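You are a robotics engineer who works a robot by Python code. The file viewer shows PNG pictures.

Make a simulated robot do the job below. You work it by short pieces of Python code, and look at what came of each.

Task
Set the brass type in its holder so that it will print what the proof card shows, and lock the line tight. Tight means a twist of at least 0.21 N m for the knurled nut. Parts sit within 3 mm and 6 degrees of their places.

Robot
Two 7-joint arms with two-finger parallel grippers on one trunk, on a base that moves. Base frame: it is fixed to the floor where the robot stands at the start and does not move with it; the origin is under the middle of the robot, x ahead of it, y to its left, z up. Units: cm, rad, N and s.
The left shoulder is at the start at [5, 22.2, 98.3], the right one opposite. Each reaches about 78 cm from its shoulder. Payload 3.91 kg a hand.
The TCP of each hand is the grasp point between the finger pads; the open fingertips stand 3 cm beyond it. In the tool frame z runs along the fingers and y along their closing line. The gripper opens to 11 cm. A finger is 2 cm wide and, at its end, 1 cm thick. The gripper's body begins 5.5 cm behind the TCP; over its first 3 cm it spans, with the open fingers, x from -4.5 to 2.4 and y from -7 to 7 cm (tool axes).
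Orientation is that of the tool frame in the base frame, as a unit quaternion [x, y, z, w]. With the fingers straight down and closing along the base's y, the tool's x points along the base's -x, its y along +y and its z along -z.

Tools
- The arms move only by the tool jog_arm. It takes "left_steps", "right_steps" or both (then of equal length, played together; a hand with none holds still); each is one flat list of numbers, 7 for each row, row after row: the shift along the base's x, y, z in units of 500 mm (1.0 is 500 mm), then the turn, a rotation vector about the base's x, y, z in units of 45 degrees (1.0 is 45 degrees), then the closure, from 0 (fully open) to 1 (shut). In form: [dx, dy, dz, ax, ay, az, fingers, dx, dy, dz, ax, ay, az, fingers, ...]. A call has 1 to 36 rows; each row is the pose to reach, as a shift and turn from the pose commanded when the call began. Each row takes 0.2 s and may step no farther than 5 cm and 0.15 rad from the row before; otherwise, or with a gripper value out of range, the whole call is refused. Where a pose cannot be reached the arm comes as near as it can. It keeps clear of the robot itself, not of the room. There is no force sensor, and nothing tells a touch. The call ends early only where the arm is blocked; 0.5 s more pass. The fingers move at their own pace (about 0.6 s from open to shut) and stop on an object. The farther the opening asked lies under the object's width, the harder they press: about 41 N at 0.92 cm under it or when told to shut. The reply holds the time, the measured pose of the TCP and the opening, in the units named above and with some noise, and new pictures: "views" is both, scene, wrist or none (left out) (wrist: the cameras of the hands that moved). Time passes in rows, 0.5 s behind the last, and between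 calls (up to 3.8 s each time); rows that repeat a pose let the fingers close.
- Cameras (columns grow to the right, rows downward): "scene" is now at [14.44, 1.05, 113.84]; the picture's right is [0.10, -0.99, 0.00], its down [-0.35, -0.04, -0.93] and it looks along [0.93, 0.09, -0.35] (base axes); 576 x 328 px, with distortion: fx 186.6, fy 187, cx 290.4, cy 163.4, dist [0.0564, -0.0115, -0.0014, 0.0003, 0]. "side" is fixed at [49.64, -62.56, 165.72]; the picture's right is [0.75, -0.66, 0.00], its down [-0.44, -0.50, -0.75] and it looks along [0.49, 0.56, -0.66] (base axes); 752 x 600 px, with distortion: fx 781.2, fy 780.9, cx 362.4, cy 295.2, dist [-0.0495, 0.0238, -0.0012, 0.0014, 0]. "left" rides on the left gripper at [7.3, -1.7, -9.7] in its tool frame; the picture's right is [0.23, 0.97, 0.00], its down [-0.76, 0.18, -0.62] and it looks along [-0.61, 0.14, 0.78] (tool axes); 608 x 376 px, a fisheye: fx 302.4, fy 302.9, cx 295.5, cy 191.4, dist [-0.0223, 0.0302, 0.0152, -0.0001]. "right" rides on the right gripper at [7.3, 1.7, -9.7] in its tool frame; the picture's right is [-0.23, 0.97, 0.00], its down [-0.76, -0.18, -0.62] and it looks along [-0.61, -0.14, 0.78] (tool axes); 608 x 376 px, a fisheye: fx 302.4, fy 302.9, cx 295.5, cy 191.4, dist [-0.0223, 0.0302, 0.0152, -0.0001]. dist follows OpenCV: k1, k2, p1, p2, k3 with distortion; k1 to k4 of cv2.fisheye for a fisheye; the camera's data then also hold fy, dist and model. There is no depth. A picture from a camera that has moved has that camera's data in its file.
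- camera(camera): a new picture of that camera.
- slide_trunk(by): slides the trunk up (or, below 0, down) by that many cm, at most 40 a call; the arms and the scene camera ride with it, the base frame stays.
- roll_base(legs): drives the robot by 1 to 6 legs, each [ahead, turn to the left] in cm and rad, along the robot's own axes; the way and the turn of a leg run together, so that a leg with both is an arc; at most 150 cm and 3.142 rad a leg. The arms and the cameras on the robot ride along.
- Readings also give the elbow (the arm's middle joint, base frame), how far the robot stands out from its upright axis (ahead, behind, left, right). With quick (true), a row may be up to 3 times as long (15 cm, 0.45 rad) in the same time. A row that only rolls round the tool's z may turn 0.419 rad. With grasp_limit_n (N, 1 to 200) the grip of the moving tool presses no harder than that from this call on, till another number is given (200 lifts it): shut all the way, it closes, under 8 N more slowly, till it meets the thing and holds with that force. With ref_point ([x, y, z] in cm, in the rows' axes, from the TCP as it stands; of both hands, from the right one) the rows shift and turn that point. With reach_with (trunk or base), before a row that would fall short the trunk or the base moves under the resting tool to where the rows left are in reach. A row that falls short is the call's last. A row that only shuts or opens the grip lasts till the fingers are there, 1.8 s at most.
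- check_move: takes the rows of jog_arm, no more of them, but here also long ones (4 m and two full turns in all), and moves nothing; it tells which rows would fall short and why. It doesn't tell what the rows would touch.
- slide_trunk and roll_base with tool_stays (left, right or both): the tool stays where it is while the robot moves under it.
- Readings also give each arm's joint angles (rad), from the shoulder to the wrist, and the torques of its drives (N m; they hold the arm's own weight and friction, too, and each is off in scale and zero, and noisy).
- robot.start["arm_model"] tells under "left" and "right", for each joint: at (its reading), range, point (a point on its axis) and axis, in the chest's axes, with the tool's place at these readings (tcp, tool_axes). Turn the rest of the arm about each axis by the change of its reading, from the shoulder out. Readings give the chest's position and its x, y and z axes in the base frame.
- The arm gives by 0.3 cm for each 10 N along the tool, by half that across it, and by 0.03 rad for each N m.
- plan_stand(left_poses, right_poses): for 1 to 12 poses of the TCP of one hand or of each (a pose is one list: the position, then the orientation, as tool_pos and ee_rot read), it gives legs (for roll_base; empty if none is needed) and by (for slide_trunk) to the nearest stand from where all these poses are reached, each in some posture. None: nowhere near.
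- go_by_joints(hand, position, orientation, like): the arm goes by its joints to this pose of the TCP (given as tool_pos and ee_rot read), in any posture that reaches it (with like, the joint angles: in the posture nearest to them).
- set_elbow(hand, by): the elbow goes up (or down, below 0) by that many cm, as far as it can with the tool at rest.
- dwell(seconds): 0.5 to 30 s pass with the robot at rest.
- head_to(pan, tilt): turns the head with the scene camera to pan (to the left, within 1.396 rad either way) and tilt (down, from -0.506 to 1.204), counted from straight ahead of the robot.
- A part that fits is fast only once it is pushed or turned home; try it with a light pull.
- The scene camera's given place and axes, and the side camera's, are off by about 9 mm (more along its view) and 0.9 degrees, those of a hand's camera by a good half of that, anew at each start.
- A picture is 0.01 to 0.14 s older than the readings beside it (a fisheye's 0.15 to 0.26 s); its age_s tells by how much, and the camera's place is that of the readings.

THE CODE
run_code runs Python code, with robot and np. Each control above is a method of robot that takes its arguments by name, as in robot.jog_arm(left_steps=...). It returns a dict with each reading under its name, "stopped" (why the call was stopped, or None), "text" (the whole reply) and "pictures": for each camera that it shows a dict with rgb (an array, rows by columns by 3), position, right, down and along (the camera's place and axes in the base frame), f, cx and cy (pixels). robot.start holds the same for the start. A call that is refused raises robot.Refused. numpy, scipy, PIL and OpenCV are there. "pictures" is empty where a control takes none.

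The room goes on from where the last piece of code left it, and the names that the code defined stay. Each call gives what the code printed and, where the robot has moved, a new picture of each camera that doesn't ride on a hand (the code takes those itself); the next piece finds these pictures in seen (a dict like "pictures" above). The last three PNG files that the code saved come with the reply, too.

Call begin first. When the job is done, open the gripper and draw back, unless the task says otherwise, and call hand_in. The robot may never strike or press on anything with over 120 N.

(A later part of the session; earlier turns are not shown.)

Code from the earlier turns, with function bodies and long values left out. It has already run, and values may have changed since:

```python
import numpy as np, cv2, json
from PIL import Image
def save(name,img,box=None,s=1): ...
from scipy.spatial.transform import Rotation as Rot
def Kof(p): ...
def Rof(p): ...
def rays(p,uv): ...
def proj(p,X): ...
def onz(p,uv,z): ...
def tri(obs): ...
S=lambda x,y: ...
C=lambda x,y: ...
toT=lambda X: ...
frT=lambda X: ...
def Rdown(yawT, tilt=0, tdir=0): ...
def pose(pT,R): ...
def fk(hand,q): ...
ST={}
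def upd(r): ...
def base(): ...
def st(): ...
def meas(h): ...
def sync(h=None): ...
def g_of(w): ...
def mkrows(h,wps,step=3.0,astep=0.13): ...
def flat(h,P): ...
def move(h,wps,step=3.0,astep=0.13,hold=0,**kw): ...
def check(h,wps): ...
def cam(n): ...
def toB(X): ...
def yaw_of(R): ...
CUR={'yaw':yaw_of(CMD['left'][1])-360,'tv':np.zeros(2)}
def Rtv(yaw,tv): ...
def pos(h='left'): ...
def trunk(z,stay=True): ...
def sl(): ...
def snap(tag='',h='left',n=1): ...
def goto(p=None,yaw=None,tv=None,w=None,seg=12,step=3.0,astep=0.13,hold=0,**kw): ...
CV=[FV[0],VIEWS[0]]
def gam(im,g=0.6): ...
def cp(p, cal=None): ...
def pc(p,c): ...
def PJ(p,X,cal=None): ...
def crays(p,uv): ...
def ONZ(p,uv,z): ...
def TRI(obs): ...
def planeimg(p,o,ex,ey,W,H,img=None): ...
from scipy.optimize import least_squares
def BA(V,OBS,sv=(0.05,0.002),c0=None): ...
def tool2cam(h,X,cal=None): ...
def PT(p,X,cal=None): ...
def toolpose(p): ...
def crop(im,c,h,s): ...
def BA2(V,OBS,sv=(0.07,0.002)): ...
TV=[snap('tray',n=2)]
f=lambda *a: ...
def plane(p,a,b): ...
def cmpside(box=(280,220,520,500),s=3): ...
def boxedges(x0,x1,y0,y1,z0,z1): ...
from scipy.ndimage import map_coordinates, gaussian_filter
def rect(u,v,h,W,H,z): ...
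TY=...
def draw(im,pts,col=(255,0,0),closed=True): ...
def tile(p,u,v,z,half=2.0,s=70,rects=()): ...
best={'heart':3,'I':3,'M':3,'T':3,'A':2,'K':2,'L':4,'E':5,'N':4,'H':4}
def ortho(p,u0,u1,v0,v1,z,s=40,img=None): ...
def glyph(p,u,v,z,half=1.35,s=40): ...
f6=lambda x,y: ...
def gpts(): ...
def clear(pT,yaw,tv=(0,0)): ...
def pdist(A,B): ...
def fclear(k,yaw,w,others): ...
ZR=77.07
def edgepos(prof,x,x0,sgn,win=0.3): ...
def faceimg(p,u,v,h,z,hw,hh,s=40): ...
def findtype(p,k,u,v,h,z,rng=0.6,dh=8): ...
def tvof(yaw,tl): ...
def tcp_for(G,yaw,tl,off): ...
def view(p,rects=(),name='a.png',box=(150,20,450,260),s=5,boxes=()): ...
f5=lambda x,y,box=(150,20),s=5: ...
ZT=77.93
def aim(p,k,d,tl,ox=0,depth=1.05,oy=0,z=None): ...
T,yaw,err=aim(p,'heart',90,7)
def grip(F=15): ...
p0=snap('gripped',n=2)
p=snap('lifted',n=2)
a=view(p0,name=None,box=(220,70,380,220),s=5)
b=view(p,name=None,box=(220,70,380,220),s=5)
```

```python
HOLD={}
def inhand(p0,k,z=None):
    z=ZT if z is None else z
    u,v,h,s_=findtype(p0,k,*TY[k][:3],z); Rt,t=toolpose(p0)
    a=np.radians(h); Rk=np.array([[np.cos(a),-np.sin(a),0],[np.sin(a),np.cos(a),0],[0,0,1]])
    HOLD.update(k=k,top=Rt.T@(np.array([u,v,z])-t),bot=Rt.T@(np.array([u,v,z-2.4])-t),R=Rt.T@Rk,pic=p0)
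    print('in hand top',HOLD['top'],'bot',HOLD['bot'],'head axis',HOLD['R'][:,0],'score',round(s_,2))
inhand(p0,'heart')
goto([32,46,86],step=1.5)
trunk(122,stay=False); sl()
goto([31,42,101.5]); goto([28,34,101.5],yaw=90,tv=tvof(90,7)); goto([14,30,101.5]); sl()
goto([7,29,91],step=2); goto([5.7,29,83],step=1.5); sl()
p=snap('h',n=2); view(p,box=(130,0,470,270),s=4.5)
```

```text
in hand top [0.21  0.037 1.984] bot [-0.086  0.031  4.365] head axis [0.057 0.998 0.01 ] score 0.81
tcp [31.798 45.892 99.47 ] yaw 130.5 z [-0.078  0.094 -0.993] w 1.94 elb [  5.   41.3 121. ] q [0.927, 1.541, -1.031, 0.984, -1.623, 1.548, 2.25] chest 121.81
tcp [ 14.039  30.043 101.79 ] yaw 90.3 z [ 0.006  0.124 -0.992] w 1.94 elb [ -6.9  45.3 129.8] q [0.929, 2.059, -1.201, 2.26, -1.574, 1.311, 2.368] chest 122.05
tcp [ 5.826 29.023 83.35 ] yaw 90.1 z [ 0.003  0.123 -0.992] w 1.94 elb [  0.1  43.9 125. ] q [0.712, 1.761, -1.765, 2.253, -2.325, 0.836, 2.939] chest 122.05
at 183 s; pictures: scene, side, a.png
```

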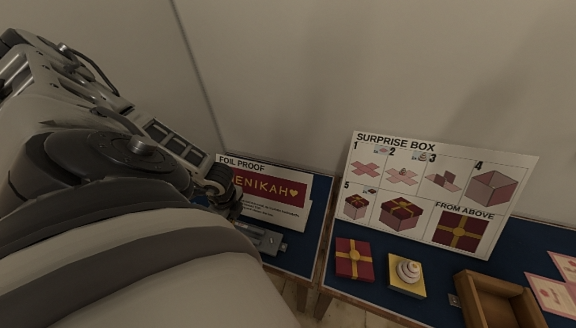

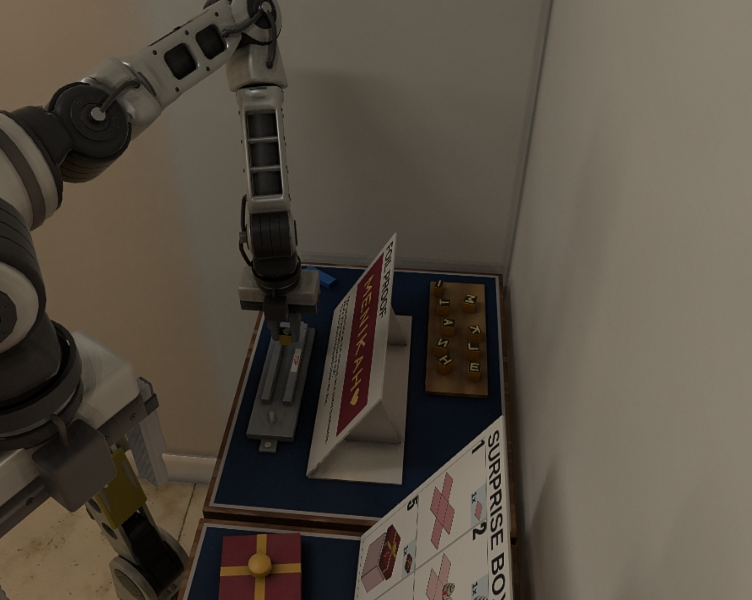

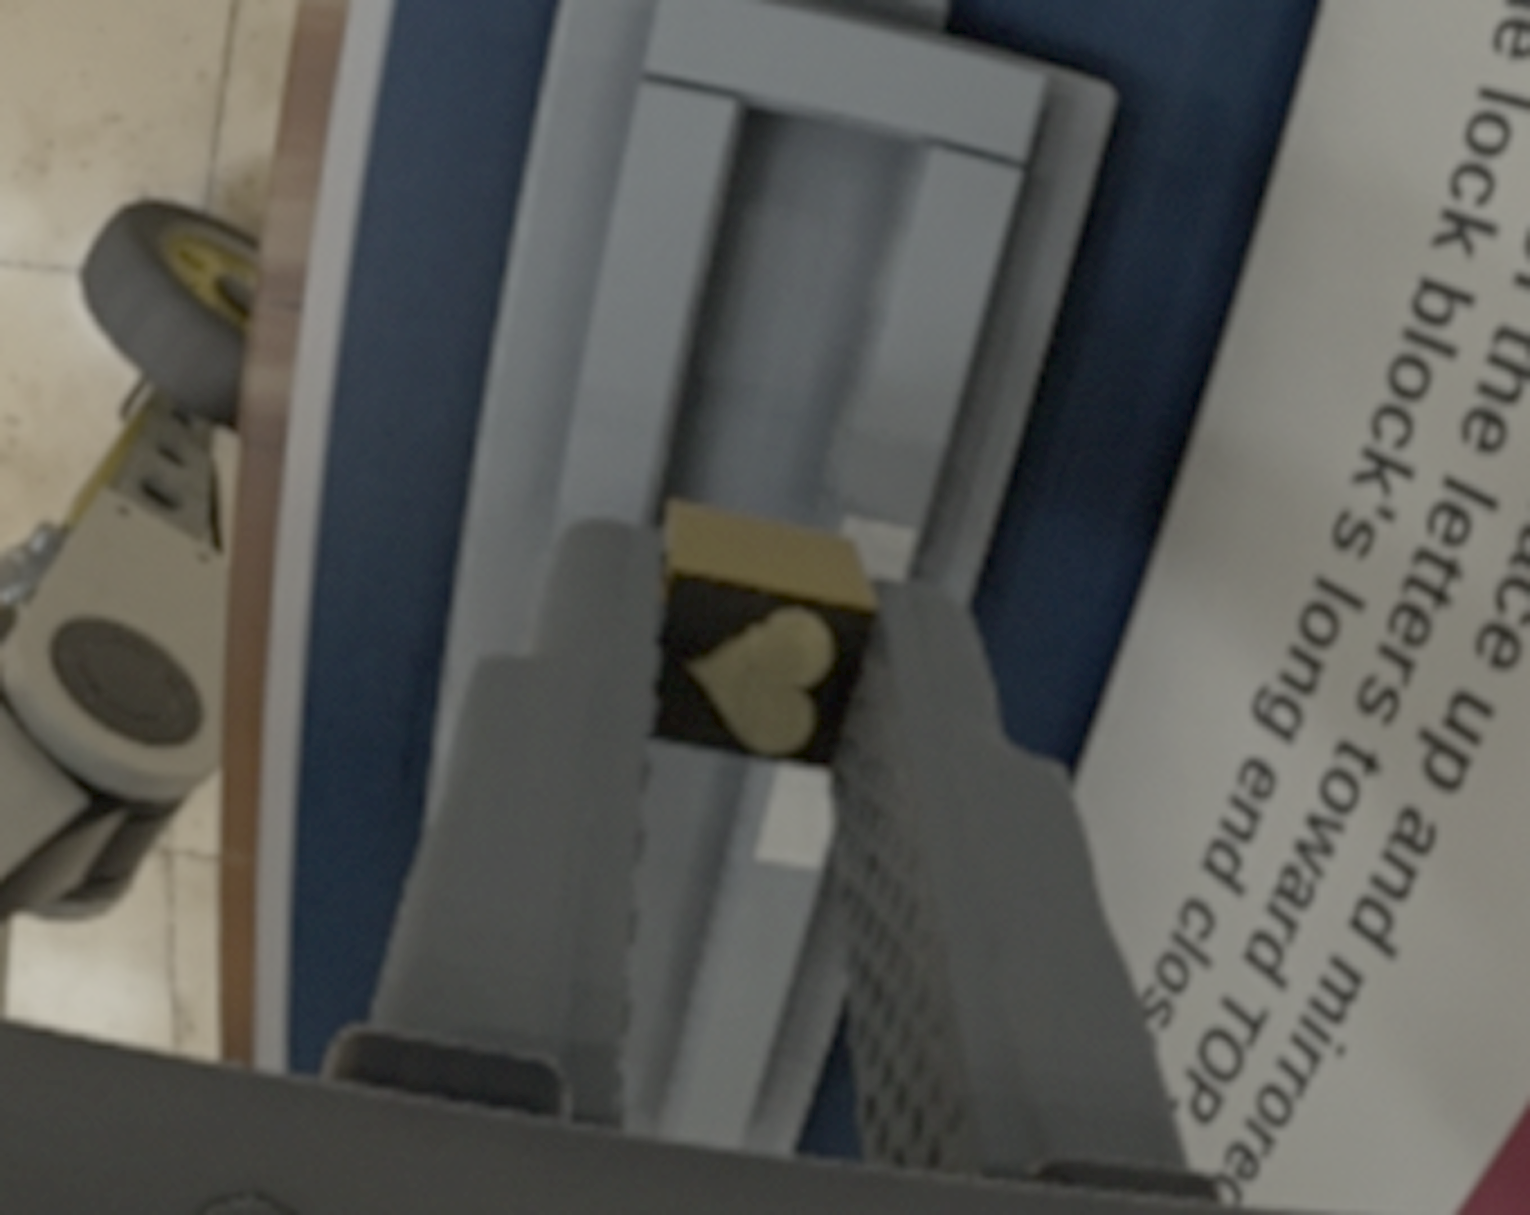

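```python
HY=np.radians(0.22); HO=np.array([5.695,27.0,ZR]); HR=np.array([[np.cos(HY),-np.sin(HY),0],[np.sin(HY),np.cos(HY),0],[0,0,1]])
def H2T(X,d=np.zeros(4)):
    # holder frame: (across, v-like along, z from rail top)
    X=np.array(X,float).reshape(-1,3)-[0,27,0]; R=Rot.from_euler('z',HY+d[3]).as_matrix(); return X@R.T+HO+d[:3]
def T2H(X,d=np.zeros(4)):
    R=Rot.from_euler('z',HY+d[3]).as_matrix(); return (np.array(X,float).reshape(-1,3)-HO-d[:3])@R+[0,27,0]
VEND=34.72
HE=[]  # start,end,outward normal (bright inside)
for a,n in[(-2.22,-1),(-1.08,1),(1.08,-1),(2.22,1)]:
    for v0 in np.arange(19.3,34,1.0):
        if a>0 and 24.0<v0<30.2: continue
        HE.append(([a,v0,0],[a,v0+0.9,0],[n,0,0],'rail%.0f'%a))
for a,n in[(-3.36,-1),(3.36,1)]:
    for v0 in np.arange(14,35,1.5): HE.append(([a,v0,-1.0],[a,v0+1.3,-1.0],[n,0,0],'plate%d'%n))
HE+=[([1.3,30.03,0],[2.05,30.03,0],[0,1,0],'labL'),([1.3,24.99,0],[2.05,24.99,0],[0,-1,0],'labR')]
HE+=[([a,19.04,0],[a+.8,19.04,0],[0,-1,0],'end') for a in(-2.05,1.25)]
HE+=[([a,35.9,0],[a+.8,35.9,0],[0,1,0],'blk') for a in(-2.1,1.3)]
HE+=[([a,13.27,-1],[a+1.5,13.27,-1],[0,-1,0],'plend') for a in(-3,1.5)]
PLACED=[]
def occl(p,extra=()):
    m=np.zeros(p['rgb'].shape[:2],np.uint8); w=max(p['w'],0)
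    def fill(uv): cv2.fillConvexPoly(m,cv2.convexHull(np.round(uv).astype(np.int32)),255)
    for sg in(-1,1):
        fill(PT(p,[[x,sg*(w/2+y),z] for x in(-1.05,1.05) for y,z in[(-.05,3.05),(1.0,3.05),(-.05,1),(1.1,1)]]))
        fill(PT(p,[[x,sg*(w/2+y),z] for x in(-1.1,1.1) for y,z in[(-.05,1.4),(1.45,1.4),(-.05,-5.5),(1.8,-5.5)]]))
    fill(np.array([(55,203),(525,268),(608,300),(608,376),(0,376),(0,260)]))
    if HOLD.get('k') in TY:
        W=TY[HOLD['k']][3]; fill(PT(p,[c+HOLD['R']@[a*1.05,b*(W/2+.08),0] for c in(HOLD['top'],HOLD['bot']) for a in(-1,1) for b in(-1,1)]))
    if PLACED: fill(PJ(p,H2T([[a,v,z] for a in(-1.1,1.1) for v in(PLACED[-1][1]-.2,VEND) for z in(-1,1.5)])))
    for e in extra: fill(e)
    return cv2.dilate(m,np.ones((7,7),np.uint8))>0
def findholder(p,d0=None,show=False,extra=(),sz=0.08):
    g=p['rgb'].astype(float).mean(2); g=(g/255)**0.8; M=occl(p,extra); d=np.zeros(4) if d0 is None else d0.copy()
    for it,rng in enumerate([0.35,0.2,0.15]):
        ob=[]; off=np.arange(-rng-.1,rng+.101,0.02)
        for a,b,n,nm in HE:
            L=np.linspace(a,b,10); X=(L[None]+off[:,None,None]*np.array(n)).reshape(-1,3); uv=PJ(p,H2T(X,d))
            if uv[:,0].min()<2 or uv[:,1].min()<2 or uv[:,0].max()>605 or uv[:,1].max()>373 or M[uv[:,1].astype(int),uv[:,0].astype(int)].any(): continue
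            pr=map_coordinates(g,[uv[:,1],uv[:,0]],order=1).reshape(len(off),10).mean(1); gr=-np.gradient(gaussian_filter(pr,1.5)); i=5+np.argmax(gr[5:-5])
            if gr[i]<0.0025 or i in(5,len(off)-6): continue
            o=off[i]+0.02*0.5*(gr[i-1]-gr[i+1])/(gr[i-1]-2*gr[i]+gr[i+1]); c=L.mean(0)
            ob.append((c,np.array(n,float),PJ(p,H2T(c+o*np.array(n),d))[0],nm,min(gr[i]/0.01,1)))
        R,t=cp(p); D=crays(p,[o[2] for o in ob])@R.T; Cc=np.array([o[0] for o in ob]); Nn=np.array([o[1] for o in ob]); Wt=np.array([o[4] for o in ob])
        def rs(x):
            Y=T2H(t+D*((HO[2]+x[2]+Cc[:,2]-t[2])/D[:,2])[:,None],x); return ((Y-Cc)*Nn).sum(1)
        s=least_squares(lambda x:np.r_[rs(x)*Wt/0.025,x/[.3,.3,sz,.008]],d,loss='soft_l1'); d=s.x
    e=rs(d); nms=sorted(set(o[3] for o in ob)); 
    if show: print('  holder d',d[:3],'yaw %.2f'%np.degrees(d[3]),{n:(round(float(np.mean([x for x,o in zip(e,ob) if o[3]==n])),2),sum(o[3]==n for o in ob)) for n in nms})
    return d
def hrects(d): return [H2T([[a,19.04,0],[b,19.04,0],[b,VEND,0],[a,VEND,0]],d) for a,b in[(-2.22,-1.08),(1.08,2.22)]]
def held_state(p,d):
    Rt,t=toolpose(p); b=T2H(Rt@HOLD['bot']+t,d)[0]; tp=T2H(Rt@HOLD['top']+t,d)[0]; hd=Rt@HOLD['R'][:,0]
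    return b,tp,np.degrees(np.arctan2(hd[1],hd[0])-HY-d[3])
def held_rects(p):
    Rt,t=toolpose(p); W=TY[HOLD['k']][3]
    return [np.array([Rt@(c+HOLD['R']@[a,b*W/2,0])+t for a,b in[(1,1),(1,-1),(-1,-1),(-1,1)]]) for c in(HOLD['top'],HOLD['bot'])]
HOLD['R']=np.array([[0,1,0],HOLD['R'][:,2]*0,HOLD['R'][:,2]*[1,0,1]]).T; HOLD['R'][:,2]/=np.linalg.norm(HOLD['R'][:,2]); HOLD['R'][:,1]=np.cross(HOLD['R'][:,2],HOLD['R'][:,0])
hk=HOLD.pop('k')
for q in CV[:4]+[CV[10]]: findholder(q,show=True)
HOLD['k']=hk
d=findholder(p,show=True); print(held_state(p,d))
view(p,hrects(d)+held_rects(p),box=(200,0,400,200),s=7)
```

```text
holder d [ 0.024 -0.137  0.367] yaw 0.03 {'end': (-0.04, 2), 'labL': (-0.12, 1), 'labR': (0.02, 1), 'plate-1': (0.0, 14), 'plate1': (0.04, 13), 'rail-1': (-0.03, 15), 'rail-2': (-0.03, 15), 'rail1': (0.05, 9), 'rail2': (-0.0, 9)}
  holder d [ 0.099 -0.102  0.429] yaw -0.13 {'end': (-0.05, 2), 'labL': (-0.15, 1), 'labR': (0.04, 1), 'plate-1': (-0.0, 13), 'plate1': (0.05, 12), 'rail-1': (-0.03, 15), 'rail-2': (-0.03, 15), 'rail1': (0.05, 9), 'rail2': (0.0, 9)}
  holder d [ 0.064 -0.263  0.322] yaw -0.07 {'end': (-0.1, 2), 'labR': (0.0, 1), 'plate-1': (-0.01, 9), 'plate1': (0.01, 10), 'plend': (0.07, 2), 'rail-1': (-0.04, 8), 'rail-2': (-0.03, 8), 'rail1': (0.06, 5), 'rail2': (-0.0, 5)}
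  holder d [ 0.011 -0.094  0.172] yaw 0.03 {'blk': (-0.09, 2), 'end': (-0.07, 2), 'labL': (-0.03, 1), 'labR': (-0.03, 1), 'plate-1': (0.06, 7), 'plate1': (0.02, 13), 'rail-1': (0.01, 15), 'rail-2': (0.01, 11), 'rail1': (-0.0, 2), 'rail2': (-0.01, 9)}
  holder d [0.019 0.112 0.236] yaw 0.09 {'end': (-0.09, 2), 'labL': (-0.07, 1), 'labR': (-0.01, 1), 'plate-1': (0.02, 11), 'plate1': (0.02, 12), 'rail-1': (0.03, 14), 'rail-2': (-0.02, 13), 'rail1': (0.11, 8), 'rail2': (-0.01, 8)}
  holder d [-0.045  0.007  0.213] yaw -0.37 {'blk': (0.0, 1), 'plate-1': (0.01, 5), 'plate1': (0.01, 3), 'rail-1': (-0.01, 4), 'rail-2': (-0.01, 4), 'rail1': (0.06, 5), 'rail2': (0.01, 5)}
(array([ 0.107, 29.425,  1.706]), array([ 0.105, 29.431,  4.106]), np.float64(0.21122091599767318))
at 183 s; pictures: a.png
```

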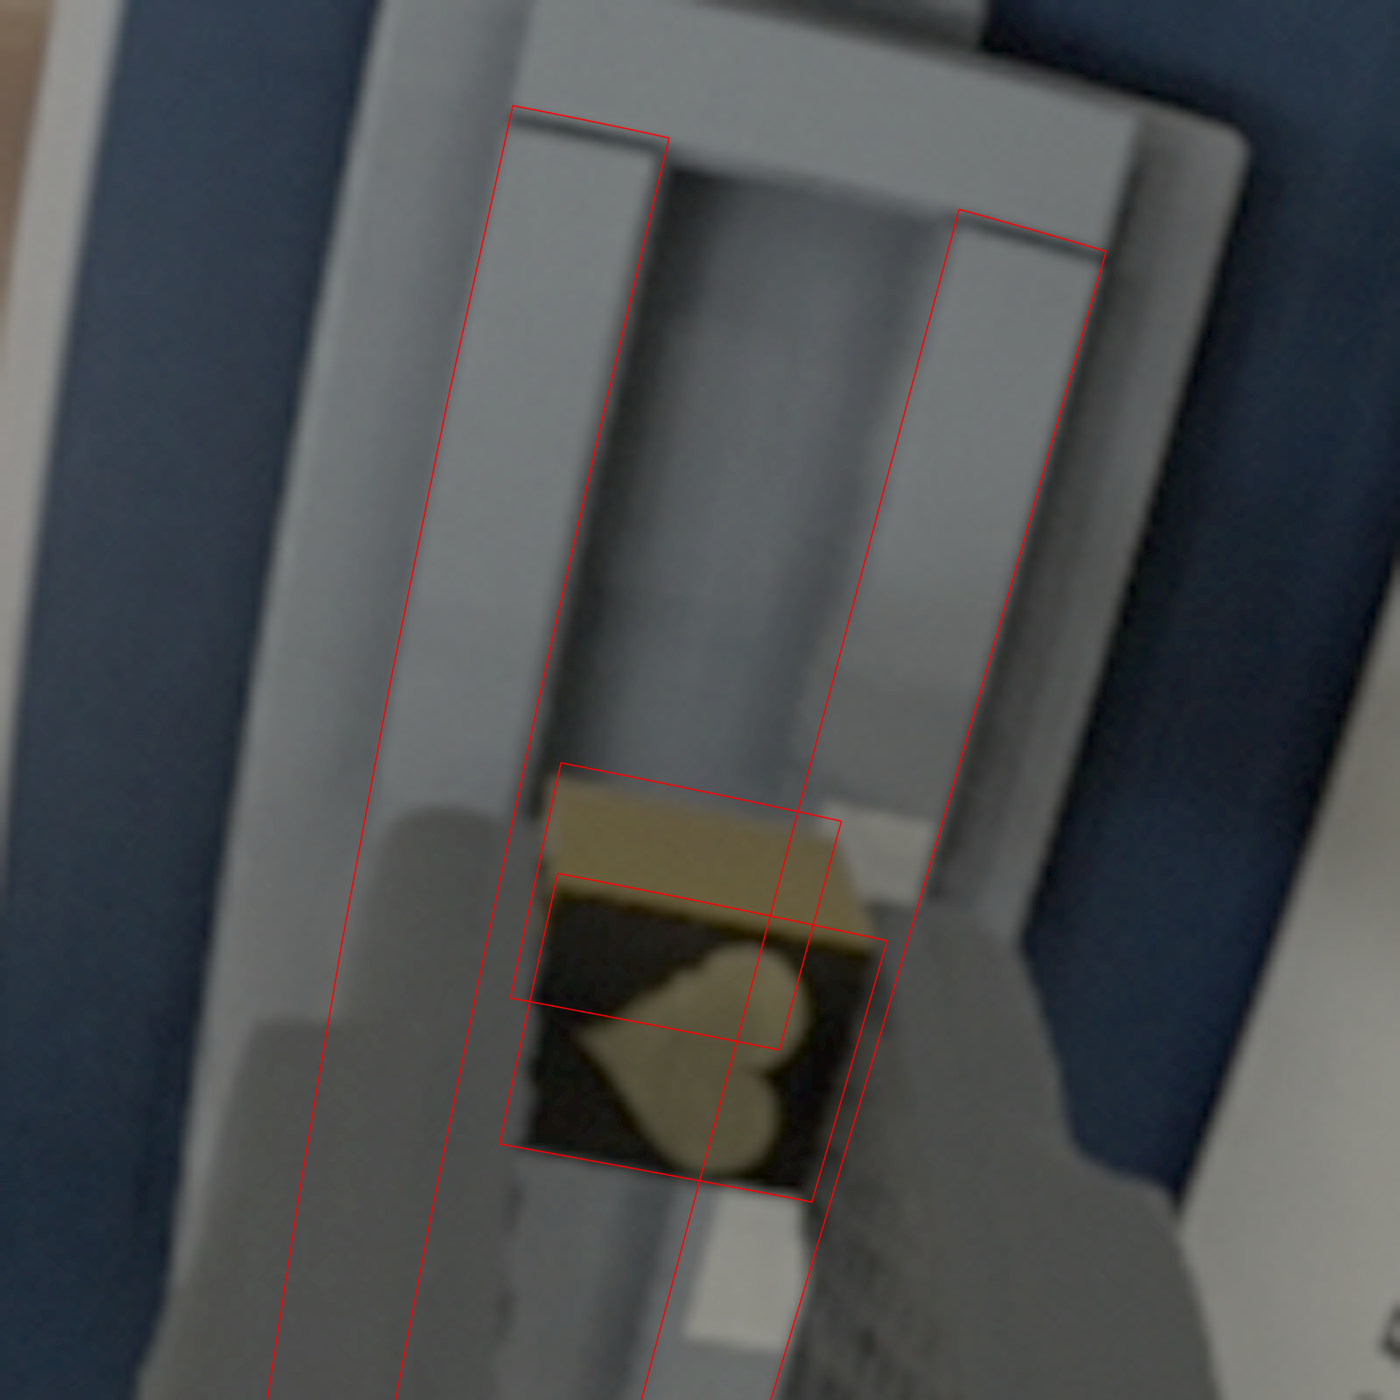

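```python
hk=HOLD.pop('k')
for q in CV: findholder(q,show=True,sz=0.002)
HOLD['k']=hk
def frontface(p,s=100):
    W=TY[HOLD['k']][3]; R=HOLD['R']; 
    ax=0 if abs(R[0,0])>0.7 else 1; n=R[:,ax]*np.sign(R[0,ax]); o=HOLD['bot']+n*(1.0 if ax==0 else W/2); o[1]=0
    ys=np.arange(-1.5,1.5,1/s); zs=np.arange(-0.6,3.0,1/s); X=o+ys[None,:,None]*np.array([0,1,0])+zs[:,None,None]*R[:,2]
    uv=PT(p,X.reshape(-1,3)).astype(np.float32).reshape(len(zs),len(ys),2); im=cv2.remap(p['rgb'],uv[...,0],uv[...,1],cv2.INTER_CUBIC)
    return im,ys,zs
im,ys,zs=frontface(p); ch=im[...,0].astype(float)-im[...,2]
for z0 in(0.3,0.6,0.9,1.2):
    pr=ch[(zs>z0)&(zs<z0+.3)].mean(0); mid=(np.median(pr[100:200])+np.median(np.r_[pr[:20],pr[-20:]]))/2; k=np.where(pr>mid)[0]; print(z0,ys[k[0]],ys[k[-1]])
pr=ch[:,100:200].mean(1); print(np.c_[zs,pr][::12].T.round(1))
save('a.png',gam(im),None,2)
```

```text
holder d [-0.025  0.008  0.001] yaw -0.02 {'end': (0.02, 2), 'labL': (0.01, 1), 'labR': (-0.02, 1), 'plate-1': (0.04, 14), 'plate1': (0.12, 13), 'rail-1': (-0.03, 15), 'rail-2': (-0.01, 15), 'rail1': (0.01, 9), 'rail2': (0.05, 9)}
  holder d [-0.009  0.022  0.   ] yaw -0.17 {'blk': (-0.01, 2), 'end': (0.01, 2), 'labL': (0.01, 1), 'labR': (-0.03, 1), 'plate-1': (0.02, 13), 'plate1': (0.14, 5), 'rail-1': (-0.02, 15), 'rail-2': (-0.02, 15), 'rail1': (0.0, 9), 'rail2': (0.08, 9)}
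  holder d [-0.011 -0.006  0.001] yaw -0.03 {'end': (-0.02, 2), 'labR': (-0.02, 1), 'plate-1': (0.03, 9), 'plate1': (0.09, 10), 'plend': (0.05, 2), 'rail-1': (-0.04, 8), 'rail-2': (-0.01, 8), 'rail1': (0.03, 5), 'rail2': (0.06, 5)}
  holder d [0.028 0.008 0.001] yaw 0.07 {'blk': (-0.0, 2), 'end': (0.0, 2), 'labL': (0.0, 1), 'labR': (-0.01, 1), 'plate-1': (0.1, 7), 'plate1': (0.04, 14), 'rail-1': (-0.0, 15), 'rail-2': (0.03, 11), 'rail1': (-0.01, 2), 'rail2': (0.01, 9)}
  holder d [0.001 0.013 0.001] yaw 0.13 {'blk': (0.01, 2), 'end': (-0.0, 2), 'labL': (-0.01, 1), 'labR': (-0.0, 1), 'plate-1': (0.1, 8), 'plate1': (0.05, 14), 'plend': (0.08, 1), 'rail-1': (0.01, 15), 'rail-2': (0.06, 15), 'rail1': (0.05, 9), 'rail2': (0.03, 9)}
  holder d [-0.019  0.015  0.001] yaw 0.24 {'blk': (0.01, 2), 'end': (0.01, 2), 'labR': (-0.0, 1), 'plate-1': (0.07, 12), 'plate1': (0.06, 9), 'rail-1': (0.01, 15), 'rail-2': (0.01, 15), 'rail1': (-0.02, 4), 'rail2': (0.03, 5)}
  holder d [-0.025  0.015  0.001] yaw -0.14 {'blk': (-0.02, 2), 'end': (0.0, 2), 'labL': (0.02, 1), 'labR': (-0.02, 1), 'plate-1': (0.03, 13), 'plate1': (0.14, 9), 'rail-1': (-0.03, 15), 'rail-2': (-0.01, 15), 'rail1': (0.01, 9), 'rail2': (0.08, 9)}
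  holder d [ 0.011 -0.015  0.   ] yaw 0.08 {'end': (-0.02, 2), 'labR': (-0.03, 1), 'plate-1': (0.01, 14), 'plate1': (0.04, 8), 'plend': (0.09, 2), 'rail-1': (-0.02, 15), 'rail-2': (-0.01, 15), 'rail1': (-0.01, 5), 'rail2': (0.01, 5)}
  holder d [0.015 0.016 0.001] yaw -0.06 {'blk': (0.02, 2), 'end': (0.01, 2), 'labL': (0.01, 1), 'labR': (-0.01, 1), 'plate-1': (0.03, 11), 'plate1': (0.06, 14), 'plend': (0.1, 1), 'rail-1': (-0.05, 12), 'rail-2': (0.01, 12), 'rail1': (-0.02, 9), 'rail2': (0.02, 9)}
  holder d [-0.029 -0.01   0.   ] yaw 0.07 {'end': (0.0, 2), 'labL': (0.01, 1), 'labR': (-0.01, 1), 'plate-1': (0.02, 14), 'plate1': (0.15, 3), 'plend': (0.01, 2), 'rail-1': (-0.04, 14), 'rail-2': (-0.01, 15), 'rail1': (-0.02, 7), 'rail2': (0.12, 6)}
  holder d [ 0.013 -0.01   0.001] yaw 0.19 {'end': (-0.01, 2), 'labL': (-0.01, 1), 'labR': (-0.01, 1), 'plate-1': (0.06, 11), 'plate1': (0.06, 12), 'rail-1': (0.03, 14), 'rail-2': (0.0, 14), 'rail1': (0.09, 8), 'rail2': (0.03, 8)}
  holder d [ 0.041 -0.012  0.   ] yaw -0.26 {'end': (-0.02, 2), 'labR': (-0.02, 1), 'plate-1': (0.05, 7), 'plate1': (0.08, 8), 'plend': (0.02, 2), 'rail-1': (0.05, 7), 'rail-2': (0.01, 7), 'rail1': (0.06, 5), 'rail2': (0.03, 5)}
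0.3 -1.0399999999999996 1.4900000000000029
0.6 -1.0299999999999996 0.950000000000002
0.9 -1.0299999999999996 0.9400000000000022
1.2 -1.0299999999999996 0.950000000000002
[[-0.6 -0.5 -0.4 -0.2 -0.1  0.   0.1  0.2  0.4  0.5  0.6  0.7  0.8  1.   1.1  1.2  1.3  1.4  1.6  1.7  1.8  1.9  2.   2.2  2.3  2.4  2.5  2.6  2.8
   2.9]
 [-4.8 -5.1 -5.2 -5.2 -4.9 -3.7 -1.9  1.4  6.6 13.  19.  23.2 25.7 26.9 27.2 27.2 27.5 27.8 28.1 28.6 28.9 29.  29.4 30.  30.5 30.4 27.6 20.7 11.9
   6.4]]
at 183 s; pictures: a.png
```

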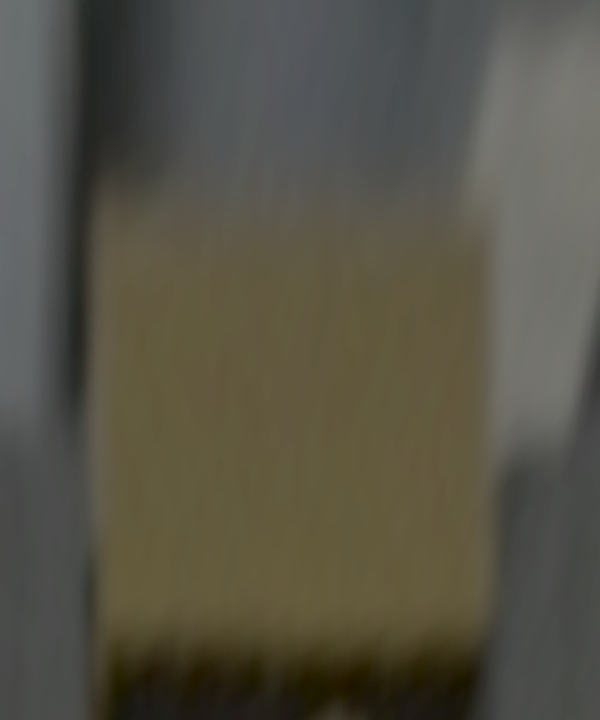

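```python
for i,(a,b,n,nm) in enumerate(HE):
    if nm in('rail-2','rail2'): a[0]=b[0]=2.24*n[0]
    if nm in('plate-1','plate1'): a[0]=b[0]=3.42*n[0]
    if nm=='plend': a[1]=b[1]=13.21
YC=-0.04
for k in('top','bot'): HOLD[k][1]=YC; HOLD[k][0]-=0.12
def look(show=False):
    p=snap('h',n=2); d=findholder(p,show=show,sz=0.05); b,tp,yw=held_state(p,d)
    print('  bot',b,'lean',(tp-b)[:2],'yaw %.2f'%yw,'| cmd',pos(),'tool-cmd',toolpose(p)[1]-pos(),'d',d[:3],'w',p['w']); return p,d,b,yw
def servo(v,z,tol=0.025,n=6,tolv=0.08,tolz=0.08):
    for i in range(n):
        p,d,b,yw=look(i==0); e=np.array([0,v,z])-b
        if abs(e[0])<tol and abs(e[1])<tolv and abs(e[2])<tolz and abs(yw)<0.5: break
        if i==n-1: break
        e=e*[1,abs(e[1])>tolv/2,abs(e[2])>tolz/2]; yaw=CUR['yaw']-(yw if abs(yw)>0.3 else 0)
        goto(pos()+HR@e,yaw=yaw,tv=tvof(yaw,np.hypot(*CUR['tv'])*np.sign(CUR['tv']@tvof(yaw,1))),step=0.5)
    return p,d,b
p,d,b=servo(30.5,0.35); sl()
view(p,hrects(d)+held_rects(p),box=(200,0,400,200),s=7)
```

```text
holder d [-0.013  0.026  0.002] yaw -0.28 {'blk': (0.0, 1), 'plate-1': (-0.01, 5), 'plate1': (-0.01, 3), 'rail-1': (-0.03, 4), 'rail-2': (-0.0, 4), 'rail1': (0.05, 5), 'rail2': (0.02, 5)}
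  bot [ 0.017 29.288  1.907] lean [-0.008  0.005] yaw 0.12 | cmd [ 5.7 29.  83. ] tool-cmd [ 0.027 -0.01   0.337] d [-0.013  0.026  0.002] w 1.94
  bot [-0.033 30.449  0.309] lean [-0.004  0.011] yaw -0.35 | cmd [ 5.678 30.212 81.443] tool-cmd [-0.026  0.033  0.261] d [-0.025  0.111 -0.035] w 1.94
  bot [ 0.083 30.476  0.305] lean [-0.     0.004] yaw 0.21 | cmd [ 5.711 30.262 81.483] tool-cmd [ 0.053 -0.021  0.235] d [-0.039  0.091 -0.015] w 1.94
  bot [-0.019 30.46   0.365] lean [-0.008  0.005] yaw 0.24 | cmd [ 5.628 30.262 81.528] tool-cmd [0.021 0.046 0.378] d [-0.045  0.173  0.112] w 1.94
tcp [ 5.723 30.293 81.76 ] yaw 90.5 z [ 0.003  0.123 -0.992] w 1.94 elb [  0.2  44.  124.4] q [0.691, 1.74, -1.794, 2.194, -2.349, 0.777, 2.95] chest 122.05
at 189 s; pictures: scene, side, a.png
```

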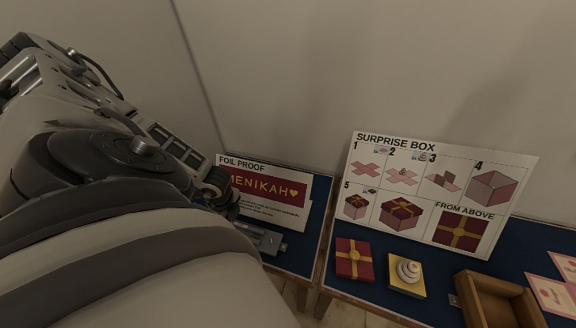

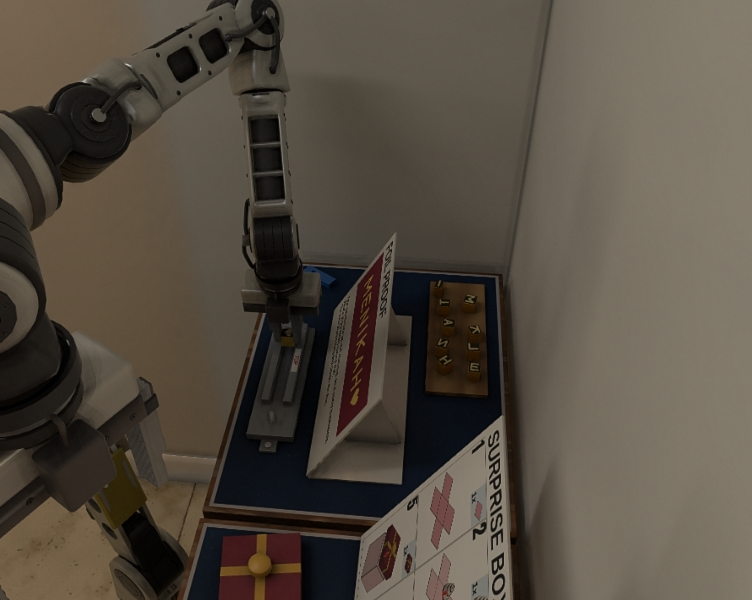

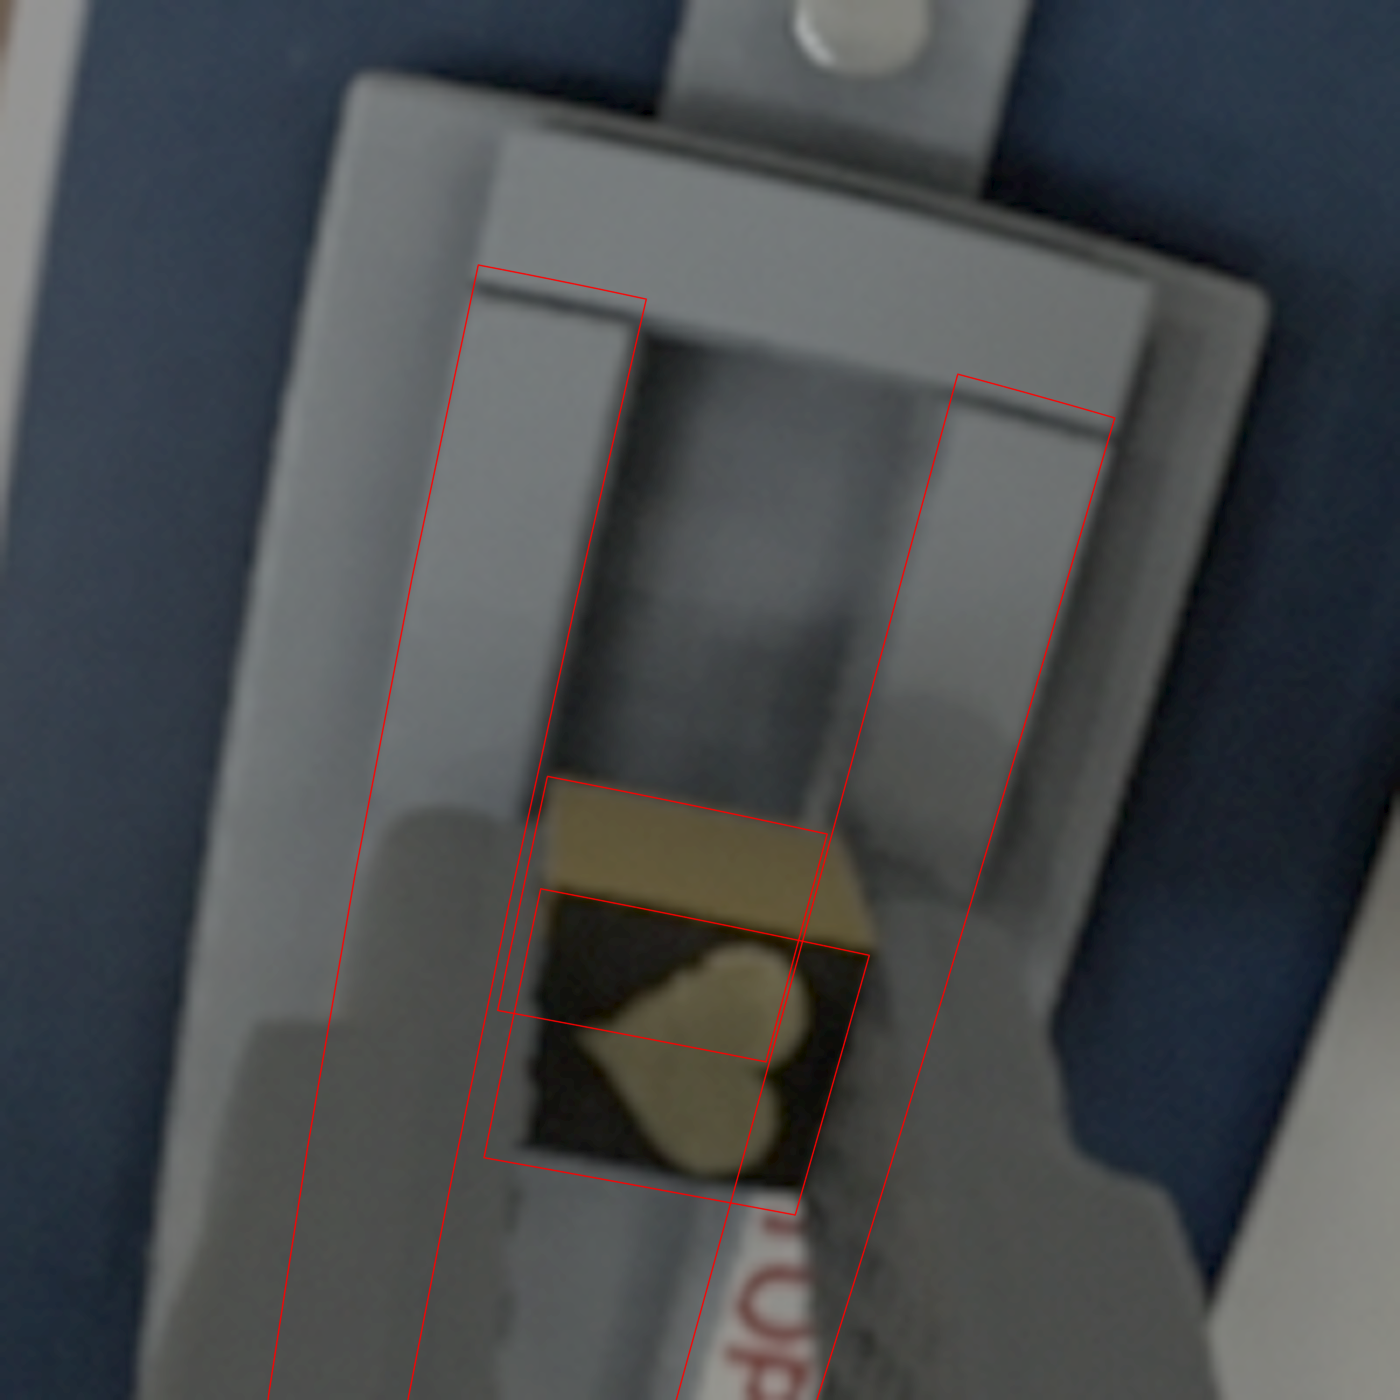

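```python
HE=[e for e in HE if e[3]!='blk']
def slip(p,ref):
    W=TY[HOLD['k']][3]; uv=PT(ref,[HOLD['top']+HOLD['R']@[a*.7,b*(W/2-.1),0] for a in(-1,1) for b in(-1,1)]); x0,y0=np.floor(uv.min(0)).astype(int); x1,y1=np.ceil(uv.max(0)).astype(int)
    a=cv2.resize(ref['rgb'][y0:y1,x0:x1,2],None,fx=5,fy=5,interpolation=cv2.INTER_CUBIC); b=cv2.resize(p['rgb'][y0-8:y1+8,x0-8:x1+8,2],None,fx=5,fy=5,interpolation=cv2.INTER_CUBIC)
    m=cv2.matchTemplate(b,a,cv2.TM_CCOEFF_NORMED); i,j=np.unravel_index(m.argmax(),m.shape); print('  slip px',(j-40)/5,(i-40)/5,round(float(m.max()),2)); return np.hypot(j-40,i-40)/5
ref=p
goto(pos()+[0,0,-0.7],step=0.2); p,d,b,yw=look(); slip(p,ref); print(ST['left_joint torques'])
view(p,hrects(d)+held_rects(p),box=(200,0,400,200),s=7)
```

```text
bot [-0.018 30.685 -0.436] lean [-0.003  0.003] yaw 0.11 | cmd [ 5.628 30.262 80.828] tool-cmd [0.076 0.095 0.086] d [ 0.006  0.    -0.078] w 1.94
  slip px 0.0 0.0 0.99
[1.77, 7.12, 3.84, 1.06, -0.08, 0.09, -0.06]
at 192 s; pictures: scene, side, a.png
```

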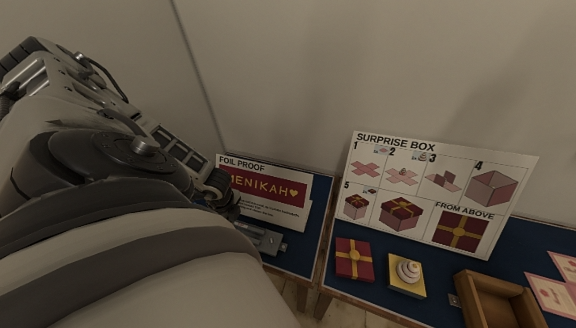

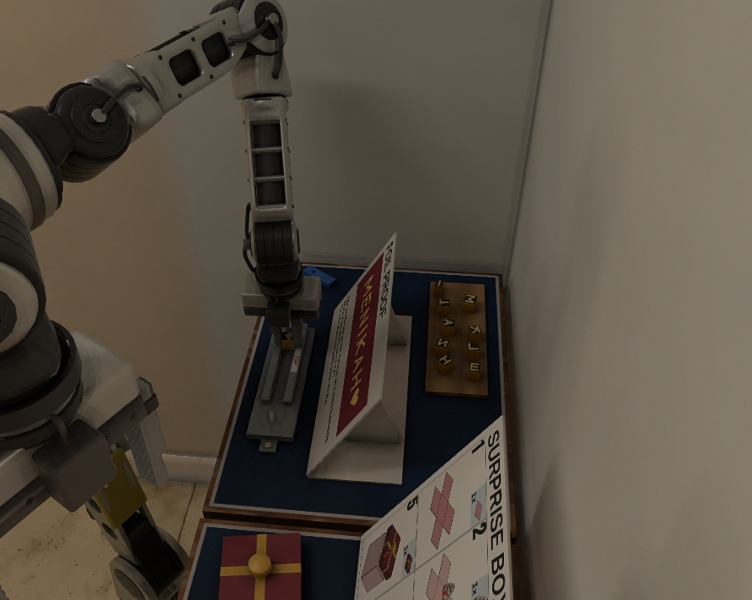

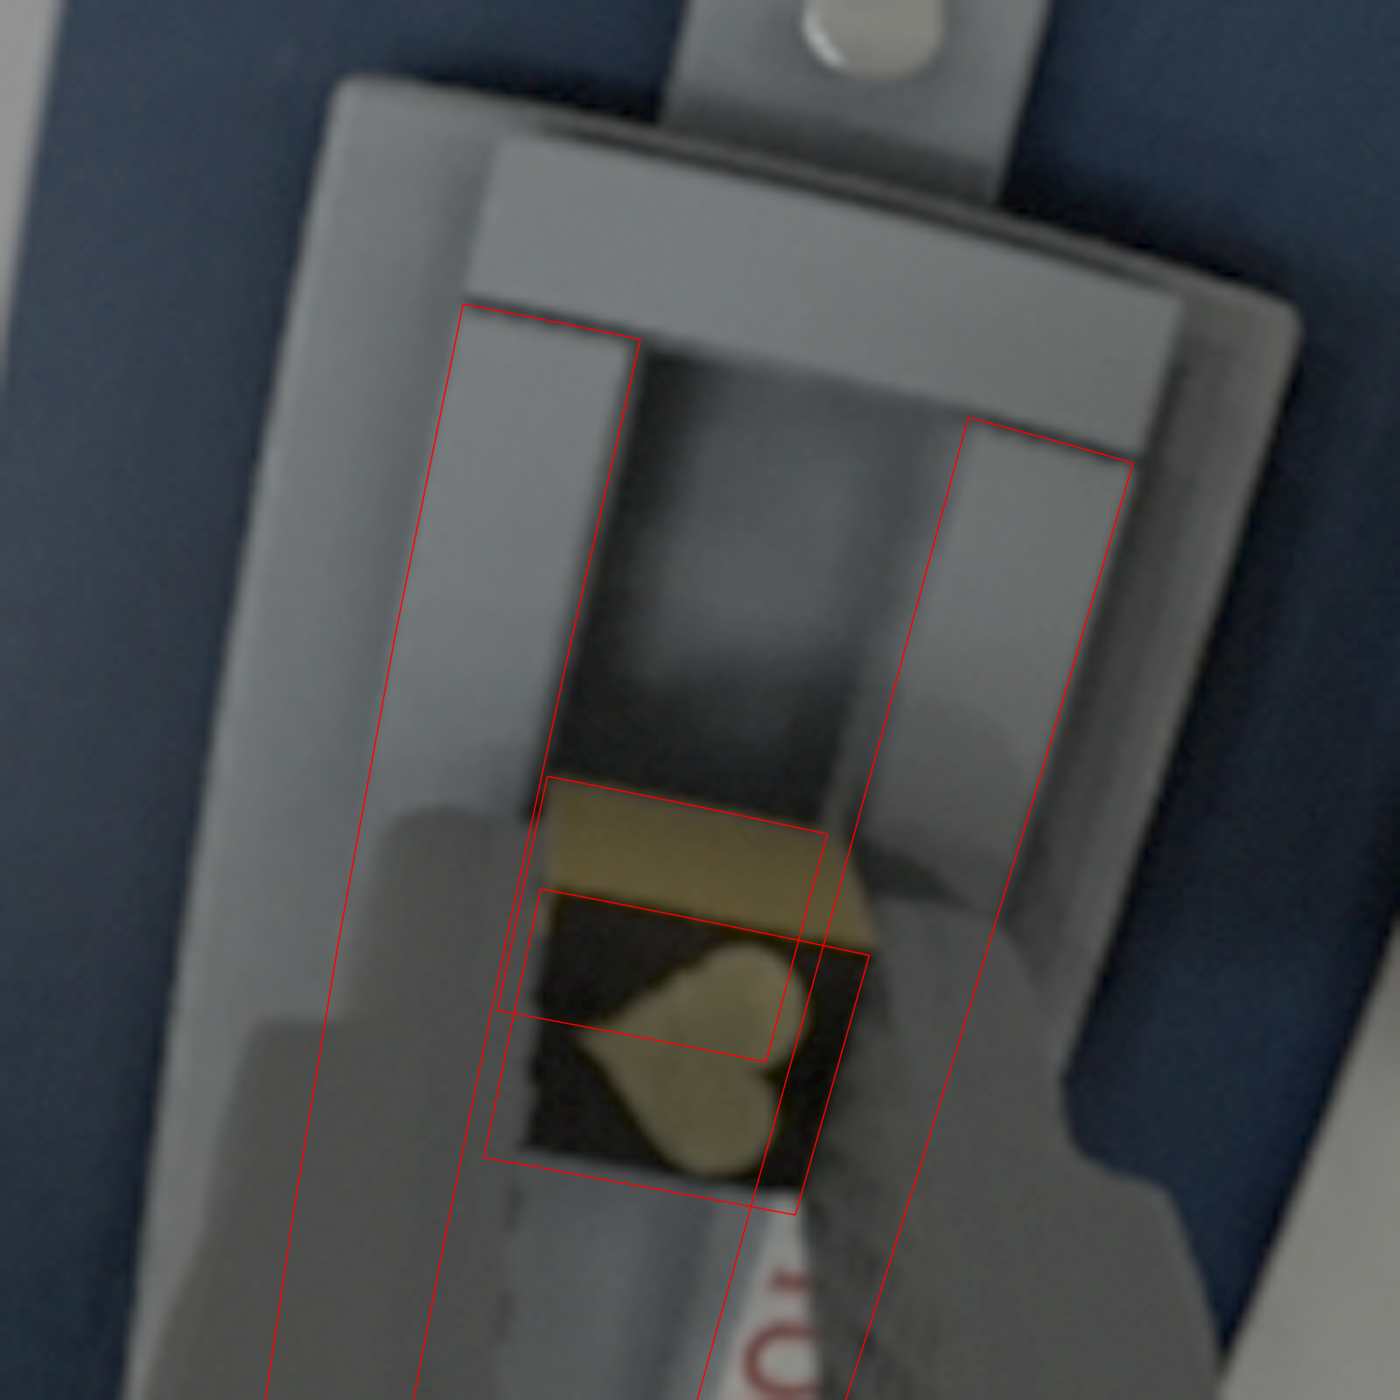

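```python
goto(pos()+[0,0,-0.35],step=0.2); goto(pos()+HR@[0,2.6,0],step=0.5); p,d,b,yw=look(); slip(p,ref)
goto(pos()+HR@[-b[0]*0.7,VEND-0.9-b[1]-0.02,0],step=0.2); p,d,b,yw=look(); slip(p,ref)
goto(pos()+[0,0,-1.0-b[2]],step=0.15); p,d,b,yw=look(); slip(p,ref); print(ST['left_joint torques'])
view(p,hrects(d)+held_rects(p),box=(200,40,400,240),s=7)
```

```text
bot [-0.065 33.245 -0.714] lean [-0.006  0.003] yaw 0.22 | cmd [ 5.618 32.862 80.478] tool-cmd [0.038 0.054 0.192] d [ 0.025  0.    -0.045] w 1.94
  slip px 0.0 0.0 0.99
  bot [-0.022 33.666 -0.775] lean [0.    0.015] yaw 0.21 | cmd [ 5.662 33.417 80.478] tool-cmd [-0.002 -0.059  0.177] d [-0.031 -0.     0.   ] w 1.94
  slip px 0.0 0.0 0.99
  bot [-0.01  33.568 -0.892] lean [-0.003  0.019] yaw 0.13 | cmd [ 5.662 33.417 80.253] tool-cmd [ 0.042 -0.149  0.286] d [ 0.005  0.    -0.   ] w 1.94
  slip px 0.0 0.0 0.99
[0.9, 8.04, 3.23, -0.31, -0.23, 0.45, -0.03]
at 198 s; pictures: scene, side, a.png
```

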